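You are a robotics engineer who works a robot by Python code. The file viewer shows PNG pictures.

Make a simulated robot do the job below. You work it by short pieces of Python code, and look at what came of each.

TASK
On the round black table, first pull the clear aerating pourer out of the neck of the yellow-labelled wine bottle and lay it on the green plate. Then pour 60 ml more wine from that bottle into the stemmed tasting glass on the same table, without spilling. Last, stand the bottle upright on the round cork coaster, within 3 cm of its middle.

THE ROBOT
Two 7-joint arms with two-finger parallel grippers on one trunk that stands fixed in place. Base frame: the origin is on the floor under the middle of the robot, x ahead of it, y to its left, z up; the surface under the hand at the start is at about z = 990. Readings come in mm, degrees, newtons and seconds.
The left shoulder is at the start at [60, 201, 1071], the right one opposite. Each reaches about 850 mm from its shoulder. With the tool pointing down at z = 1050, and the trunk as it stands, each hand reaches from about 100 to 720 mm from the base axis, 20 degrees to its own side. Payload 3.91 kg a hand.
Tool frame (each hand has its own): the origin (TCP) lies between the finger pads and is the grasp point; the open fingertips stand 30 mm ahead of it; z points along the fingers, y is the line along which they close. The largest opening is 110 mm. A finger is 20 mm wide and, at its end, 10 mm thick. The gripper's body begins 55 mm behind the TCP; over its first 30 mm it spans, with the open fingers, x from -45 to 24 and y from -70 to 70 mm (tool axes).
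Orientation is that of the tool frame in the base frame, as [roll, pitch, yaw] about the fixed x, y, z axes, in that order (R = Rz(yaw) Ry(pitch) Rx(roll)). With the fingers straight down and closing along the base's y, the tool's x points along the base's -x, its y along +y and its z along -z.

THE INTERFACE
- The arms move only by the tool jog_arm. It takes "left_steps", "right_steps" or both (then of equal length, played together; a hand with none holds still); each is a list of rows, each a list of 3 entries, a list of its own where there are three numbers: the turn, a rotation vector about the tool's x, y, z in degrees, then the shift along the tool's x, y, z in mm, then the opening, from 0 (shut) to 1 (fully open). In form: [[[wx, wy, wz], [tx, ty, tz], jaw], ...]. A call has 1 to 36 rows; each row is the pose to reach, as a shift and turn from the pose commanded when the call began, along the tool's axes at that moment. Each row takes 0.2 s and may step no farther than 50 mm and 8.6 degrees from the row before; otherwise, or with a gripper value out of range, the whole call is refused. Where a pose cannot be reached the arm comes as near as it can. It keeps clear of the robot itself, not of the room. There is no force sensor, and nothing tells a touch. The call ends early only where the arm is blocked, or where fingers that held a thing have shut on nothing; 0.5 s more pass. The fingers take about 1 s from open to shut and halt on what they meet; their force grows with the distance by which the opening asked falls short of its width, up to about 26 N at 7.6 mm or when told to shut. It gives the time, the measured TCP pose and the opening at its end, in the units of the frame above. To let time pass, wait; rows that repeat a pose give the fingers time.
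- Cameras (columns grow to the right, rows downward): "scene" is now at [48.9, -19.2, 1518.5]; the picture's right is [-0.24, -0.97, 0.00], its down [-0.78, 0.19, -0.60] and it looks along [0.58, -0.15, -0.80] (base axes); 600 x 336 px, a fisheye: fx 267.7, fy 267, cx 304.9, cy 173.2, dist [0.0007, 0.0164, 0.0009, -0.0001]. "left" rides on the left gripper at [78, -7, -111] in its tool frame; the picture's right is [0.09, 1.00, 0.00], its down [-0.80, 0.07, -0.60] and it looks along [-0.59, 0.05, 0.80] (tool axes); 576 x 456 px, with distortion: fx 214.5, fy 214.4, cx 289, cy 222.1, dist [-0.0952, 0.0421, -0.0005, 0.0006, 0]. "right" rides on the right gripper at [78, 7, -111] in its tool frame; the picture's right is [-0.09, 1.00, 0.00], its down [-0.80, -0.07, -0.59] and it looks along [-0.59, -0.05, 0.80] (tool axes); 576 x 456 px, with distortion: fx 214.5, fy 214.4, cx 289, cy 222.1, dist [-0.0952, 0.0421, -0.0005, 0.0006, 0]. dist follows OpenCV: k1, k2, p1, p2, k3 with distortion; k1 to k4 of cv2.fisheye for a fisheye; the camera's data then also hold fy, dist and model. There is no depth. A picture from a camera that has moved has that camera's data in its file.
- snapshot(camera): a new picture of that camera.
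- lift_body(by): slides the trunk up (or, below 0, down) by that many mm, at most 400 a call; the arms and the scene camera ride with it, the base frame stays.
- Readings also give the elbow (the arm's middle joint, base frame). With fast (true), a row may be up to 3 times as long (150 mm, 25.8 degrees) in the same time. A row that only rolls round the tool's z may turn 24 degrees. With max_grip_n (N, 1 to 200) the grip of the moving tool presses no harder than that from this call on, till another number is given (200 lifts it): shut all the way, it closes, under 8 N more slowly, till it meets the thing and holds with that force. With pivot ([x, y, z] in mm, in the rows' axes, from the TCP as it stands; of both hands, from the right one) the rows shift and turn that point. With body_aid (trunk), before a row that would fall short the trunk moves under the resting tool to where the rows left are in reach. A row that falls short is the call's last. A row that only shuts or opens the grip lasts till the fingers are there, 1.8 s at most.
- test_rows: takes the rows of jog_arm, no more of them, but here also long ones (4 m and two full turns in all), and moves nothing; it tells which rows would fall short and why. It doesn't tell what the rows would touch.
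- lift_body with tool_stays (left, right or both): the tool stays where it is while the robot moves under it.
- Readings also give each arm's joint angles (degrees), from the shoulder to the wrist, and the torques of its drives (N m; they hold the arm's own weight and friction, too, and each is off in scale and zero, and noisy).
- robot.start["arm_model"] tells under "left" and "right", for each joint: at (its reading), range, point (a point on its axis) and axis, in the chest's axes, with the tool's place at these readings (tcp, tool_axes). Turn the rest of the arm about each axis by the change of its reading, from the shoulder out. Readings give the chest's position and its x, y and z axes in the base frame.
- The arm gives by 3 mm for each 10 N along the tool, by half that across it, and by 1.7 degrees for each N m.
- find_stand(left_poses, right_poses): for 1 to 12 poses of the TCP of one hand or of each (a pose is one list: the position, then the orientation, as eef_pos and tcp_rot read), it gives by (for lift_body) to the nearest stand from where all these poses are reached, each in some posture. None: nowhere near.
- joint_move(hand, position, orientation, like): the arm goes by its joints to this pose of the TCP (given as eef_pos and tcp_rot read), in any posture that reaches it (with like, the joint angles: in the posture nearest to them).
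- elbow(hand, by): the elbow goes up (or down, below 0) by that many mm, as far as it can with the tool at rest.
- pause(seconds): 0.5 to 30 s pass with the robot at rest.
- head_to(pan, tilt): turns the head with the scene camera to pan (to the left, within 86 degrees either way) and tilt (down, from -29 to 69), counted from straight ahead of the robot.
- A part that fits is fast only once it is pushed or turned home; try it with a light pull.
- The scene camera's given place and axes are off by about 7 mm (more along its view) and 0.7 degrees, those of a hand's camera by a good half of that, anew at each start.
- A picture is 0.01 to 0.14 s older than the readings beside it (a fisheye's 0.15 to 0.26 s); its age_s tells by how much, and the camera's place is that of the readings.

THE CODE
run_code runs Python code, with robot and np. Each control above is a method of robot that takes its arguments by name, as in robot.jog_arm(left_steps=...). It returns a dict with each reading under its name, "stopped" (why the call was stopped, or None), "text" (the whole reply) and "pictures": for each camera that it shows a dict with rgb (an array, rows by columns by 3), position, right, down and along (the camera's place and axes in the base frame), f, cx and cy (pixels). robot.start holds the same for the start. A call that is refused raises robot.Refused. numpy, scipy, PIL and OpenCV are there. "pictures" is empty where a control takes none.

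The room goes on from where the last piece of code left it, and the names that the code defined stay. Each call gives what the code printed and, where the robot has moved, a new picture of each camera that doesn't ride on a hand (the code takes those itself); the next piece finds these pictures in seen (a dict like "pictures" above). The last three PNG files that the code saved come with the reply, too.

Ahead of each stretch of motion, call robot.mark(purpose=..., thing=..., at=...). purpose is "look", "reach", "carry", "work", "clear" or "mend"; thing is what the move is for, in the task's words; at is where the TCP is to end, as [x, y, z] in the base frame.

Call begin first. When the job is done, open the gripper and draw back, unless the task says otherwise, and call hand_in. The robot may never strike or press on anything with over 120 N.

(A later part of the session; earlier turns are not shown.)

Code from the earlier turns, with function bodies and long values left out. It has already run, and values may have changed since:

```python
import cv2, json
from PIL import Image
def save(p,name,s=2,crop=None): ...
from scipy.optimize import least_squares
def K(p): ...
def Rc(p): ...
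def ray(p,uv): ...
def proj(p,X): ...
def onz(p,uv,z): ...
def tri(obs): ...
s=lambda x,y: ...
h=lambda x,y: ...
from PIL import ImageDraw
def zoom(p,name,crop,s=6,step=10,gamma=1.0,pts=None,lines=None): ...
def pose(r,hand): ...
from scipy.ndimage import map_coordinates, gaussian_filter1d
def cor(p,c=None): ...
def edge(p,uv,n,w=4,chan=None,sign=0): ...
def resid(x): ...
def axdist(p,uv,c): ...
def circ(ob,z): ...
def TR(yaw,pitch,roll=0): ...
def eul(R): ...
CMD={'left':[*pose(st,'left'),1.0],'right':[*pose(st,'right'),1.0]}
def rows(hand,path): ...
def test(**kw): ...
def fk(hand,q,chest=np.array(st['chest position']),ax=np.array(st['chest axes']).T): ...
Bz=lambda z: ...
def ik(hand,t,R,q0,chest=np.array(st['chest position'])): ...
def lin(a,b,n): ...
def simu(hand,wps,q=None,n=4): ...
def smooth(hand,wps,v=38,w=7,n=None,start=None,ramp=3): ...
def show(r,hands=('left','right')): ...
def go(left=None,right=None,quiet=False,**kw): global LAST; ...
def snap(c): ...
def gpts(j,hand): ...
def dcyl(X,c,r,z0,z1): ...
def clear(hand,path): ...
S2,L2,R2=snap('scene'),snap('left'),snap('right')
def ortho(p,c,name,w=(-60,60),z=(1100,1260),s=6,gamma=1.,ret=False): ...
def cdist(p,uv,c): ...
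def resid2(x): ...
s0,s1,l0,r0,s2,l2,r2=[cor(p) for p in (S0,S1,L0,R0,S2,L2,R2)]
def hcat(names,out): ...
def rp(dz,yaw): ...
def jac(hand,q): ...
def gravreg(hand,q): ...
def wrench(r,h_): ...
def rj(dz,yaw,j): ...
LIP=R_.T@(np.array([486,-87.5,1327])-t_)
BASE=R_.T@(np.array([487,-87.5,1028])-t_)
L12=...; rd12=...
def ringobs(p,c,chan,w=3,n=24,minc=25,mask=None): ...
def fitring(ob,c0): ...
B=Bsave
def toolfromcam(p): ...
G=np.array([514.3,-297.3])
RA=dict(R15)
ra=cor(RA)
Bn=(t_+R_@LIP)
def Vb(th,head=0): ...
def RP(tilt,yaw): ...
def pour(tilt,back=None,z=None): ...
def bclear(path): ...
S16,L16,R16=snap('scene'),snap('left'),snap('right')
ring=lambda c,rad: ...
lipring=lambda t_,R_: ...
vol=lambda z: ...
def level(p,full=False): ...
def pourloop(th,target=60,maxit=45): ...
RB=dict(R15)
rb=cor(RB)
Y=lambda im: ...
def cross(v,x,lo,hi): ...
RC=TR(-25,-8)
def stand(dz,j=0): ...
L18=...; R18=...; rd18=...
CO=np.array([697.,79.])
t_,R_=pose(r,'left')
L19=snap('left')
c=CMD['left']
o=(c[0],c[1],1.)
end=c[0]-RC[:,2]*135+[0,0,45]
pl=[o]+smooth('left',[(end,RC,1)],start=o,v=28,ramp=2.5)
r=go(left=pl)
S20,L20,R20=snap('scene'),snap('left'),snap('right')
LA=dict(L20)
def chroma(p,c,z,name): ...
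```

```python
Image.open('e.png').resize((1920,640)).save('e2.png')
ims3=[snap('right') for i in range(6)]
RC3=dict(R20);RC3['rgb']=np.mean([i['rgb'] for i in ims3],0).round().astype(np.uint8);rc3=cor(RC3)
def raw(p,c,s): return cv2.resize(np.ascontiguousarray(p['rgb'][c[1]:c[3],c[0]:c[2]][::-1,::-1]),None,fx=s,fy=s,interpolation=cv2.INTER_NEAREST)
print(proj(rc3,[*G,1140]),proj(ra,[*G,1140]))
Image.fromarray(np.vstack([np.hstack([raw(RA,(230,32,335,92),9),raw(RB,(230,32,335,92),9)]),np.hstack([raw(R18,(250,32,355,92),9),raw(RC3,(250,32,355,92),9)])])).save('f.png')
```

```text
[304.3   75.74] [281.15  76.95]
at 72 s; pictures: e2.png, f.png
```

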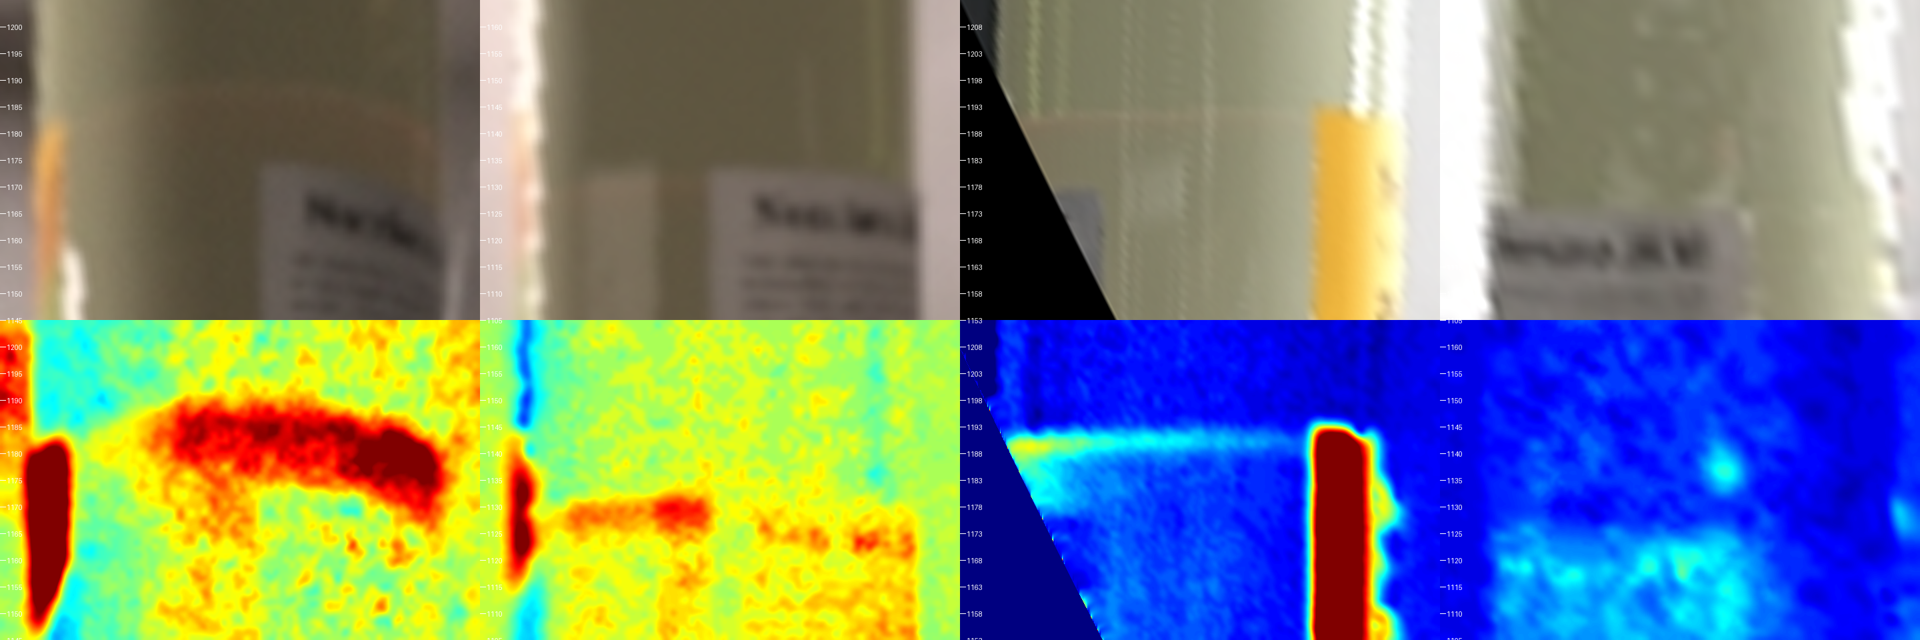

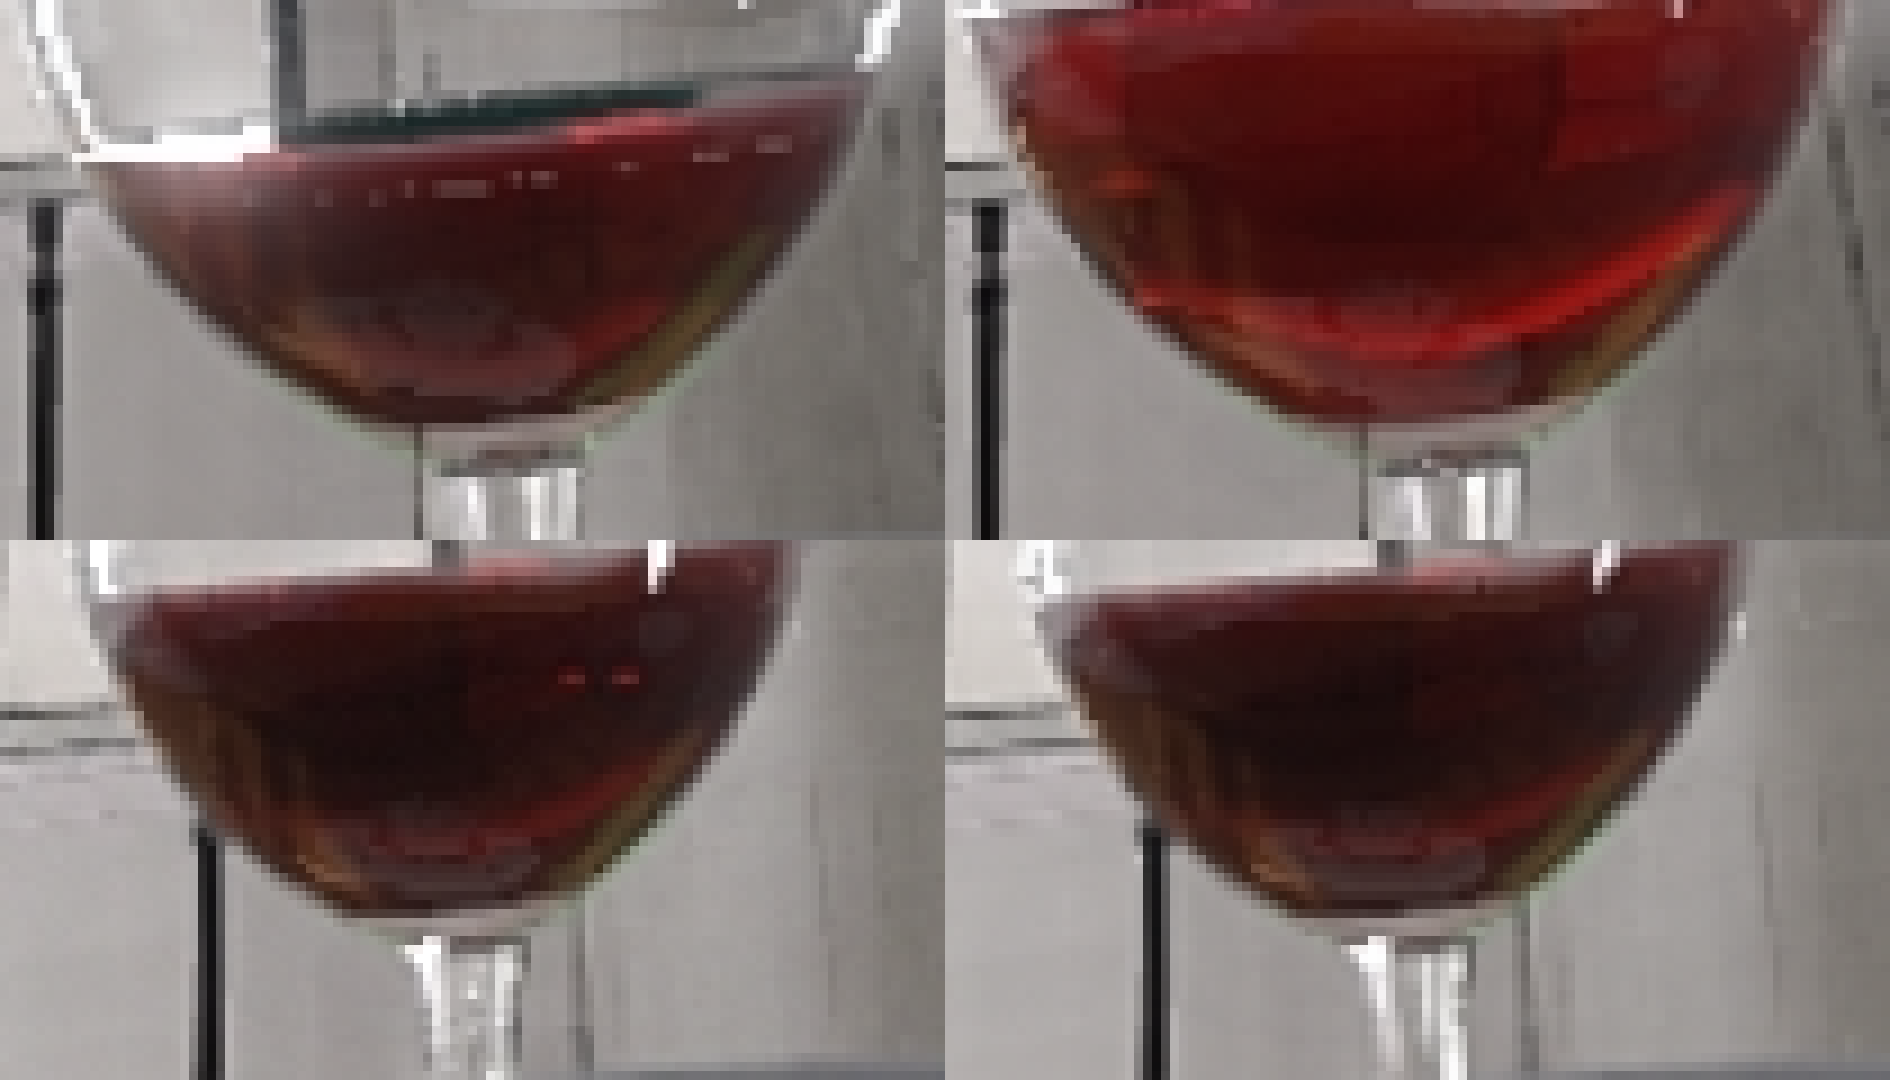

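```python
lin_=lambda im:(im/255.)**2.2
def frame(p):
    c=p['position'];d=np.array([*(G-c[:2]),0]);D_=np.linalg.norm(d);d/=D_;return c,d,np.array([d[1],-d[0],0]),D_
def samp(p,a,z):
    c,d,rt_,D_=frame(p);a,z=np.broadcast_arrays(a,z);X=np.array([*G,0])+a[...,None]*rt_+z[...,None]*np.array([0,0,1.]);uv=proj(p,X.reshape(-1,3))
    L=lin_(p['rgb']);return np.stack([map_coordinates(L[...,k],[uv[:,1],uv[:,0]],order=1) for k in range(3)],-1).reshape(*a.shape,3)
def half(v,t,n=8):
    lo,hi=v[:n].mean(),v[-n:].mean();u=(v-lo)/(hi-lo);i=np.where((u[:-1]<.5)&(u[1:]>=.5))[0]
    i=i[np.argmin(np.abs(t[i]))];return np.interp(.5,u[i:i+2],t[i:i+2])
pz=np.array([1120,1122,1124,1126,1128,1130,1132,1134,1136]);pw=np.array([16.1,19.6,22.8,25.1,27.8,30,31.8,33.5,35.1])
t=np.arange(-3,3.01,.1)
def sil(p):
    out=[]
    for sgn in(-1,1):
        for z in np.arange(1121,1136,1.5):
            w_=np.interp(z,pz,pw);sl=(np.interp(z+1,pz,pw)-np.interp(z-1,pz,pw))/2;n=np.array([sgn,-sl]);n/=np.linalg.norm(n)
            v=samp(p,sgn*w_+t*n[0],z+t*n[1])[:,1]
            if v[-8:].mean()<3*v[:8].mean(): continue
            e=half(v,t);out.append((sgn*w_+e*n[0],z+e*n[1]))
    return np.array(out)
r18=cor(R18);PICS=dict(RA=ra,R16=cor(R16),RB=rb,R18=r18,RC=rc3)
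SIL={k:sil(p) for k,p in PICS.items()}
def res(x):
    o=[]
    for i,(k,p) in enumerate(PICS.items()):
        c,d,rt_,D_=frame(p);s=np.linspace(-30,30,121)[None];a,z=SIL[k].T;k_=(D_+s)/D_
        A=a[:,None]*k_-x[3+2*i];Z=c[2]+(z[:,None]-c[2])*k_-x[4+2*i];rho=np.hypot(A,s)/30
        o.append((x[0]+x[1]*rho**2+x[2]*rho**4-Z).min(1))
    return np.r_[np.concatenate(o),x[4]*100]
so=least_squares(res,np.r_[1117,11,2,np.zeros(10)],loss='soft_l1',f_scale=.3);print(so.x,np.std(so.fun))
for i,(k,p) in enumerate(PICS.items()):
    c,d,rt_,D_=frame(p);dz=so.x[4+2*i];e=[];e2=[]
    r_,z0=(37,1139.7) if k in('RA','R16') else (42,1152.5)
    for a in np.arange(-33,34,3.):
        v=samp(p,np.array([a-1,a,a+1])[:,None],z0+t[None]*1.2).mean(0);ch=v[:,0]-.5*(v[:,1]+v[:,2])
        s_=-np.sqrt(max(r_**2-(a*.87)**2,0))
        f=lambda q:c[2]+(z0+q-c[2])*(D_+s_)/D_-dz
        j=np.argmax(ch*(t>-1.8));u=np.where((ch<(ch[j]+ch[-8:].mean())/2)&(np.arange(len(t))>j))[0][0];e.append(f(t[u]*1.2))
        try: e2.append(f(half(v[:,1],t*1.2)))
        except Exception: e2.append(np.nan)
    print(k,'dz %.2f'%dz,'chroma edge %.2f'%np.median(e),'green edge %.2f'%np.nanmedian(e2));print(np.round(np.array(e)-1100,1));print(np.round(np.array(e2)-1100,1))
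```

```text
[1117.37   11.43    2.26   -0.23   -0.     -0.52    0.12   -0.47   -0.15
    0.68   -0.32    0.7    -0.36] 0.48869113856079777
RA dz -0.00 chroma edge 1141.88 green edge 1141.60
[41.3 41.3 41.3 41.5 42.  42.  41.8 41.9 41.8 41.8 41.8 41.9 41.8 41.9
 41.9 42.1 42.1 42.  42.  42.3 42.4 42.4 42.4]
[41.  41.  40.9 40.9 41.4 40.6 43.8 41.3 41.4 43.9 44.  44.1 41.3 44.1
 41.4 44.  43.9 43.7 41.6 41.5 41.7 41.7 41.7]
R16 dz 0.12 chroma edge 1141.86 green edge 1141.25
[41.7 41.3 41.3 41.3 42.  41.9 41.9 41.9 41.8 41.7 41.8 41.9 41.7 41.8
 42.  42.1 42.1 42.1 42.1 42.4 42.5 42.5 42.4]
[41.  41.  40.9 40.8 41.1 40.7 43.8 43.8 41.2 41.2 43.8 41.2 41.2 44.
 41.2 41.2 43.8 43.6 41.6 41.4 41.5 41.4 41.6]
RB dz -0.15 chroma edge 1152.73 green edge 1153.24
[52.  52.2 52.8 53.8 53.7 53.1 53.7 52.4 53.2 52.6 52.7 52.5 52.5 53.6
 53.5 53.9 54.  53.3 52.4 52.6 51.9 52.7 52.5]
[53.  53.1 53.2 53.2 53.2 53.2 53.2 53.3 53.2 53.3 53.2 53.2 53.2 53.3
 53.4 53.4 53.5 53.4 53.4 53.6 50.4 53.4 53.4]
R18 dz -0.32 chroma edge 1153.31 green edge 1152.33
[53.4 53.3 53.3 53.3 53.4 53.4 53.3 53.2 53.7 53.8 53.6 52.7 53.1 53.2
 53.1 53.1 52.8 53.  53.1 52.9 52.7 53.4 53.4]
[52.3 52.3 52.3 52.3 52.4 52.5 52.4 52.4 52.6 52.5 52.4 51.3 51.7 51.7
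 51.6 51.9 52.3 52.3 52.4 55.6 50.7 52.3 52.3]
RC dz -0.36 chroma edge 1153.29 green edge 1152.28
[53.4 53.5 53.4 53.2 53.3 53.4 53.3 53.3 53.4 53.9 53.7 52.7 53.  53.2
 53.3 53.1 53.  52.9 53.2 52.7 52.6 53.4 53.3]
[52.3 52.2 52.3 52.3 52.3 52.5 52.5 52.4 52.4 52.5 52.5 51.1 51.7 51.8
 51.8 51.4 52.3 52.3 52.4 52.8 51.1 52.3 52.3]
at 72 s; pictures: none, as the robot has not moved
```

```python
t_,R_=pose(rd18,'left');c18=(t_+R_@BASE)
ortho(cor(L18),c18[:2],'g.png',(-50,50),(1000,1040),16,gamma=.8)
ortho(l2,B,'h.png',(-50,50),(1010,1050),16,gamma=.8)
t_,R_=pose(rd12,'left');c12=(t_+R_@BASE)
ortho(cor(L12),c12[:2],'i.png',(-50,50),(1030,1070),16,gamma=.8)
def prof(p,c,a0,a1,z,fn):
    im,a,b=ortho(cor(p),c,'',(-45,45),z,5,ret=True);v=fn(im.astype(float))[:,(a>a0)&(a<a1)].mean(1);d=gaussian_filter1d(v,4,order=1);return b[np.argmax(d)]
red=lambda f:(f[...,0]-f[...,1])/(f[...,0]+f[...,1]+1);blue=lambda f:f[...,2]
for p,c,z,aw,al in((L2,B,(1165,1200),(-8,2),(6,12)),(LA,CO,(1120,1145),(-12,-3),(1,8)),(RA,Bn[:2]+[4,-2],(1170,1205),(-25,-10),(-25,-22))):
    q=cor(p)['position'];D_=np.hypot(*(c-q[:2]));zw=prof(p,c,*aw,z,red);zl=prof(p,c,*al,z,blue)
    f=lambda za,r_,a:q[2]+(za-q[2])*(D_-np.sqrt(r_**2-(np.mean(a)*.88)**2))/D_
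    print(zw,zl,f(zw,35.5,aw),f(zl,37.3,al),f(zw,35.5,aw)-f(zl,37.3,al))
```

```text
g.png cam [ 577.26  129.58 1054.27] dist 126.9191033678211
h.png cam [ 345.02   76.85 1084.27] dist 215.9703556297414
i.png cam [ 405.53  143.44 1084.85] dist 128.27574404802743
1188.1999999999973 1174.3999999999942 1171.1637482031545 1159.1885705995783 11.975177603576185
1131.599999999997 1133.3999999999974 1126.58263166628 1127.8085277110686 -1.2258960447886693
1192.199999999997 1192.7999999999972 1189.3968056513816 1190.0385255745432 -0.6417199231616451
at 72 s; pictures: g.png, h.png, i.png
```

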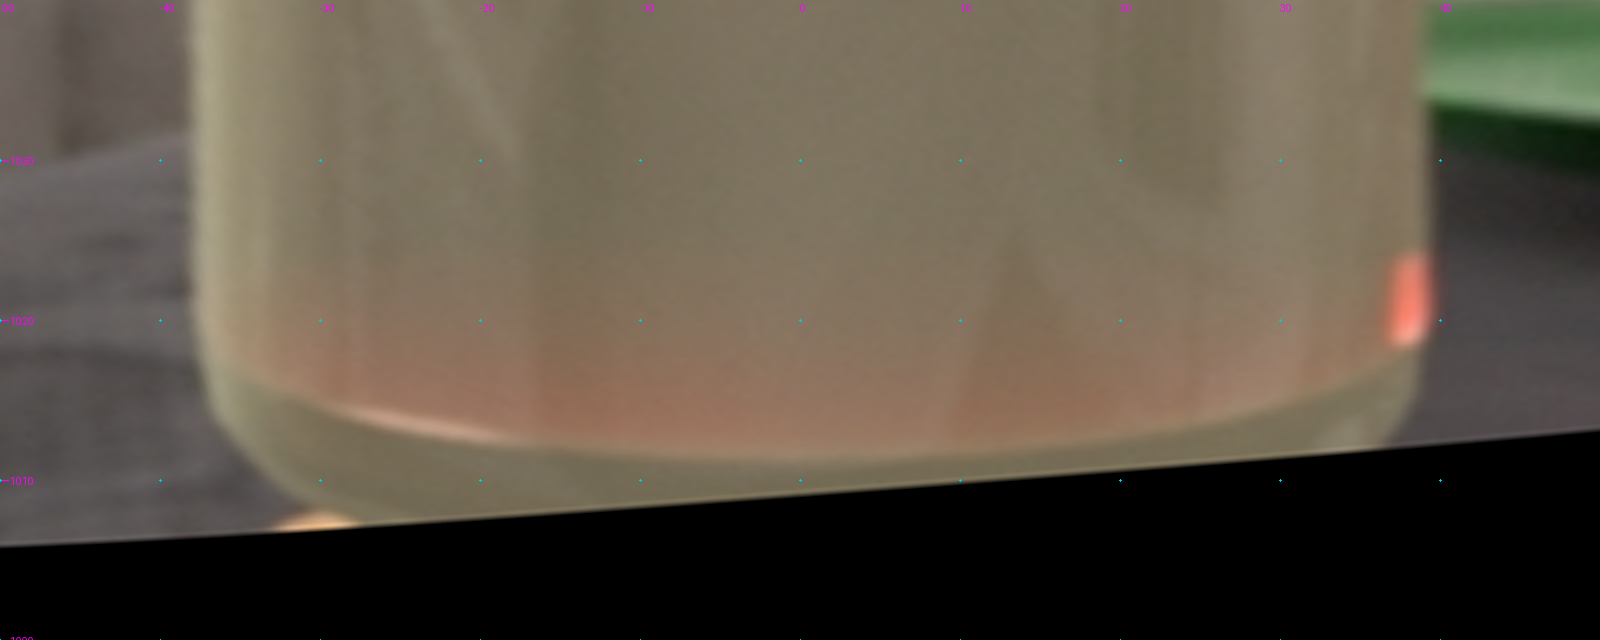

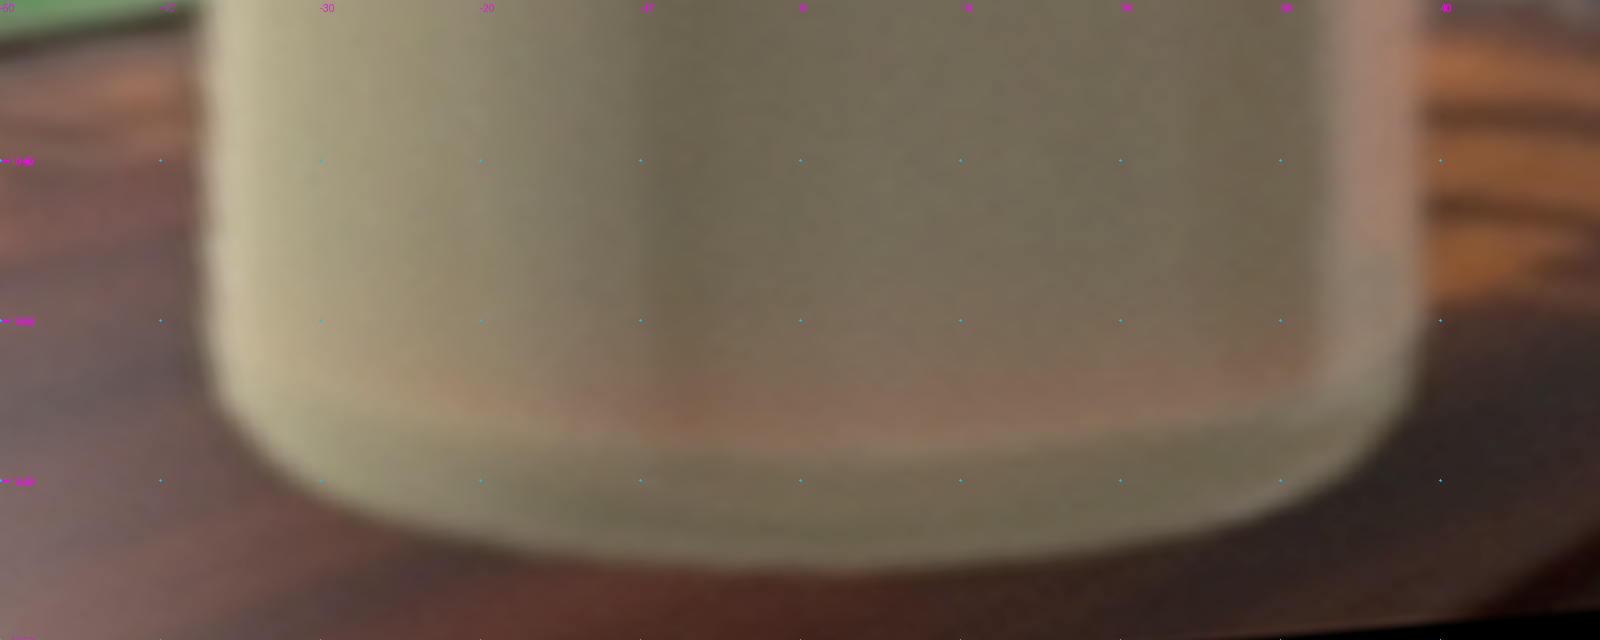

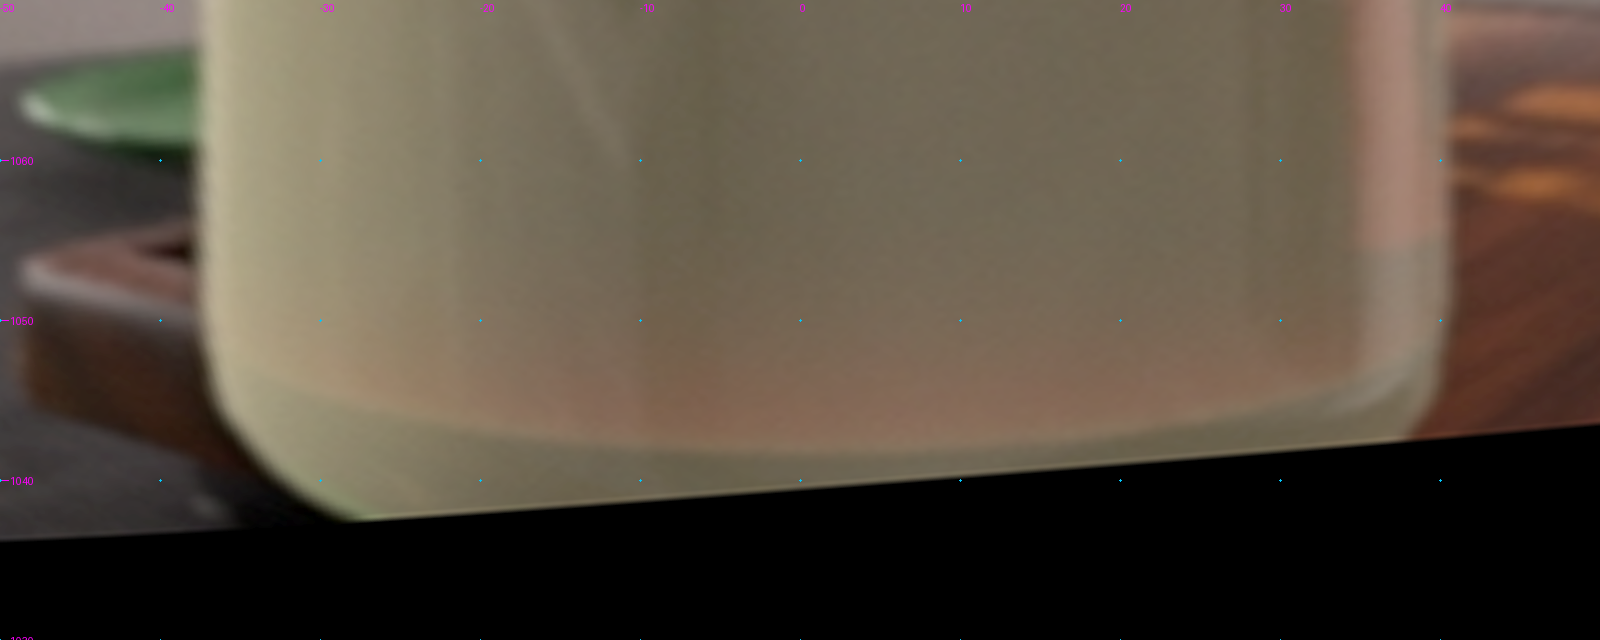

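Request:
hand_in()

```text
Handed in.
```

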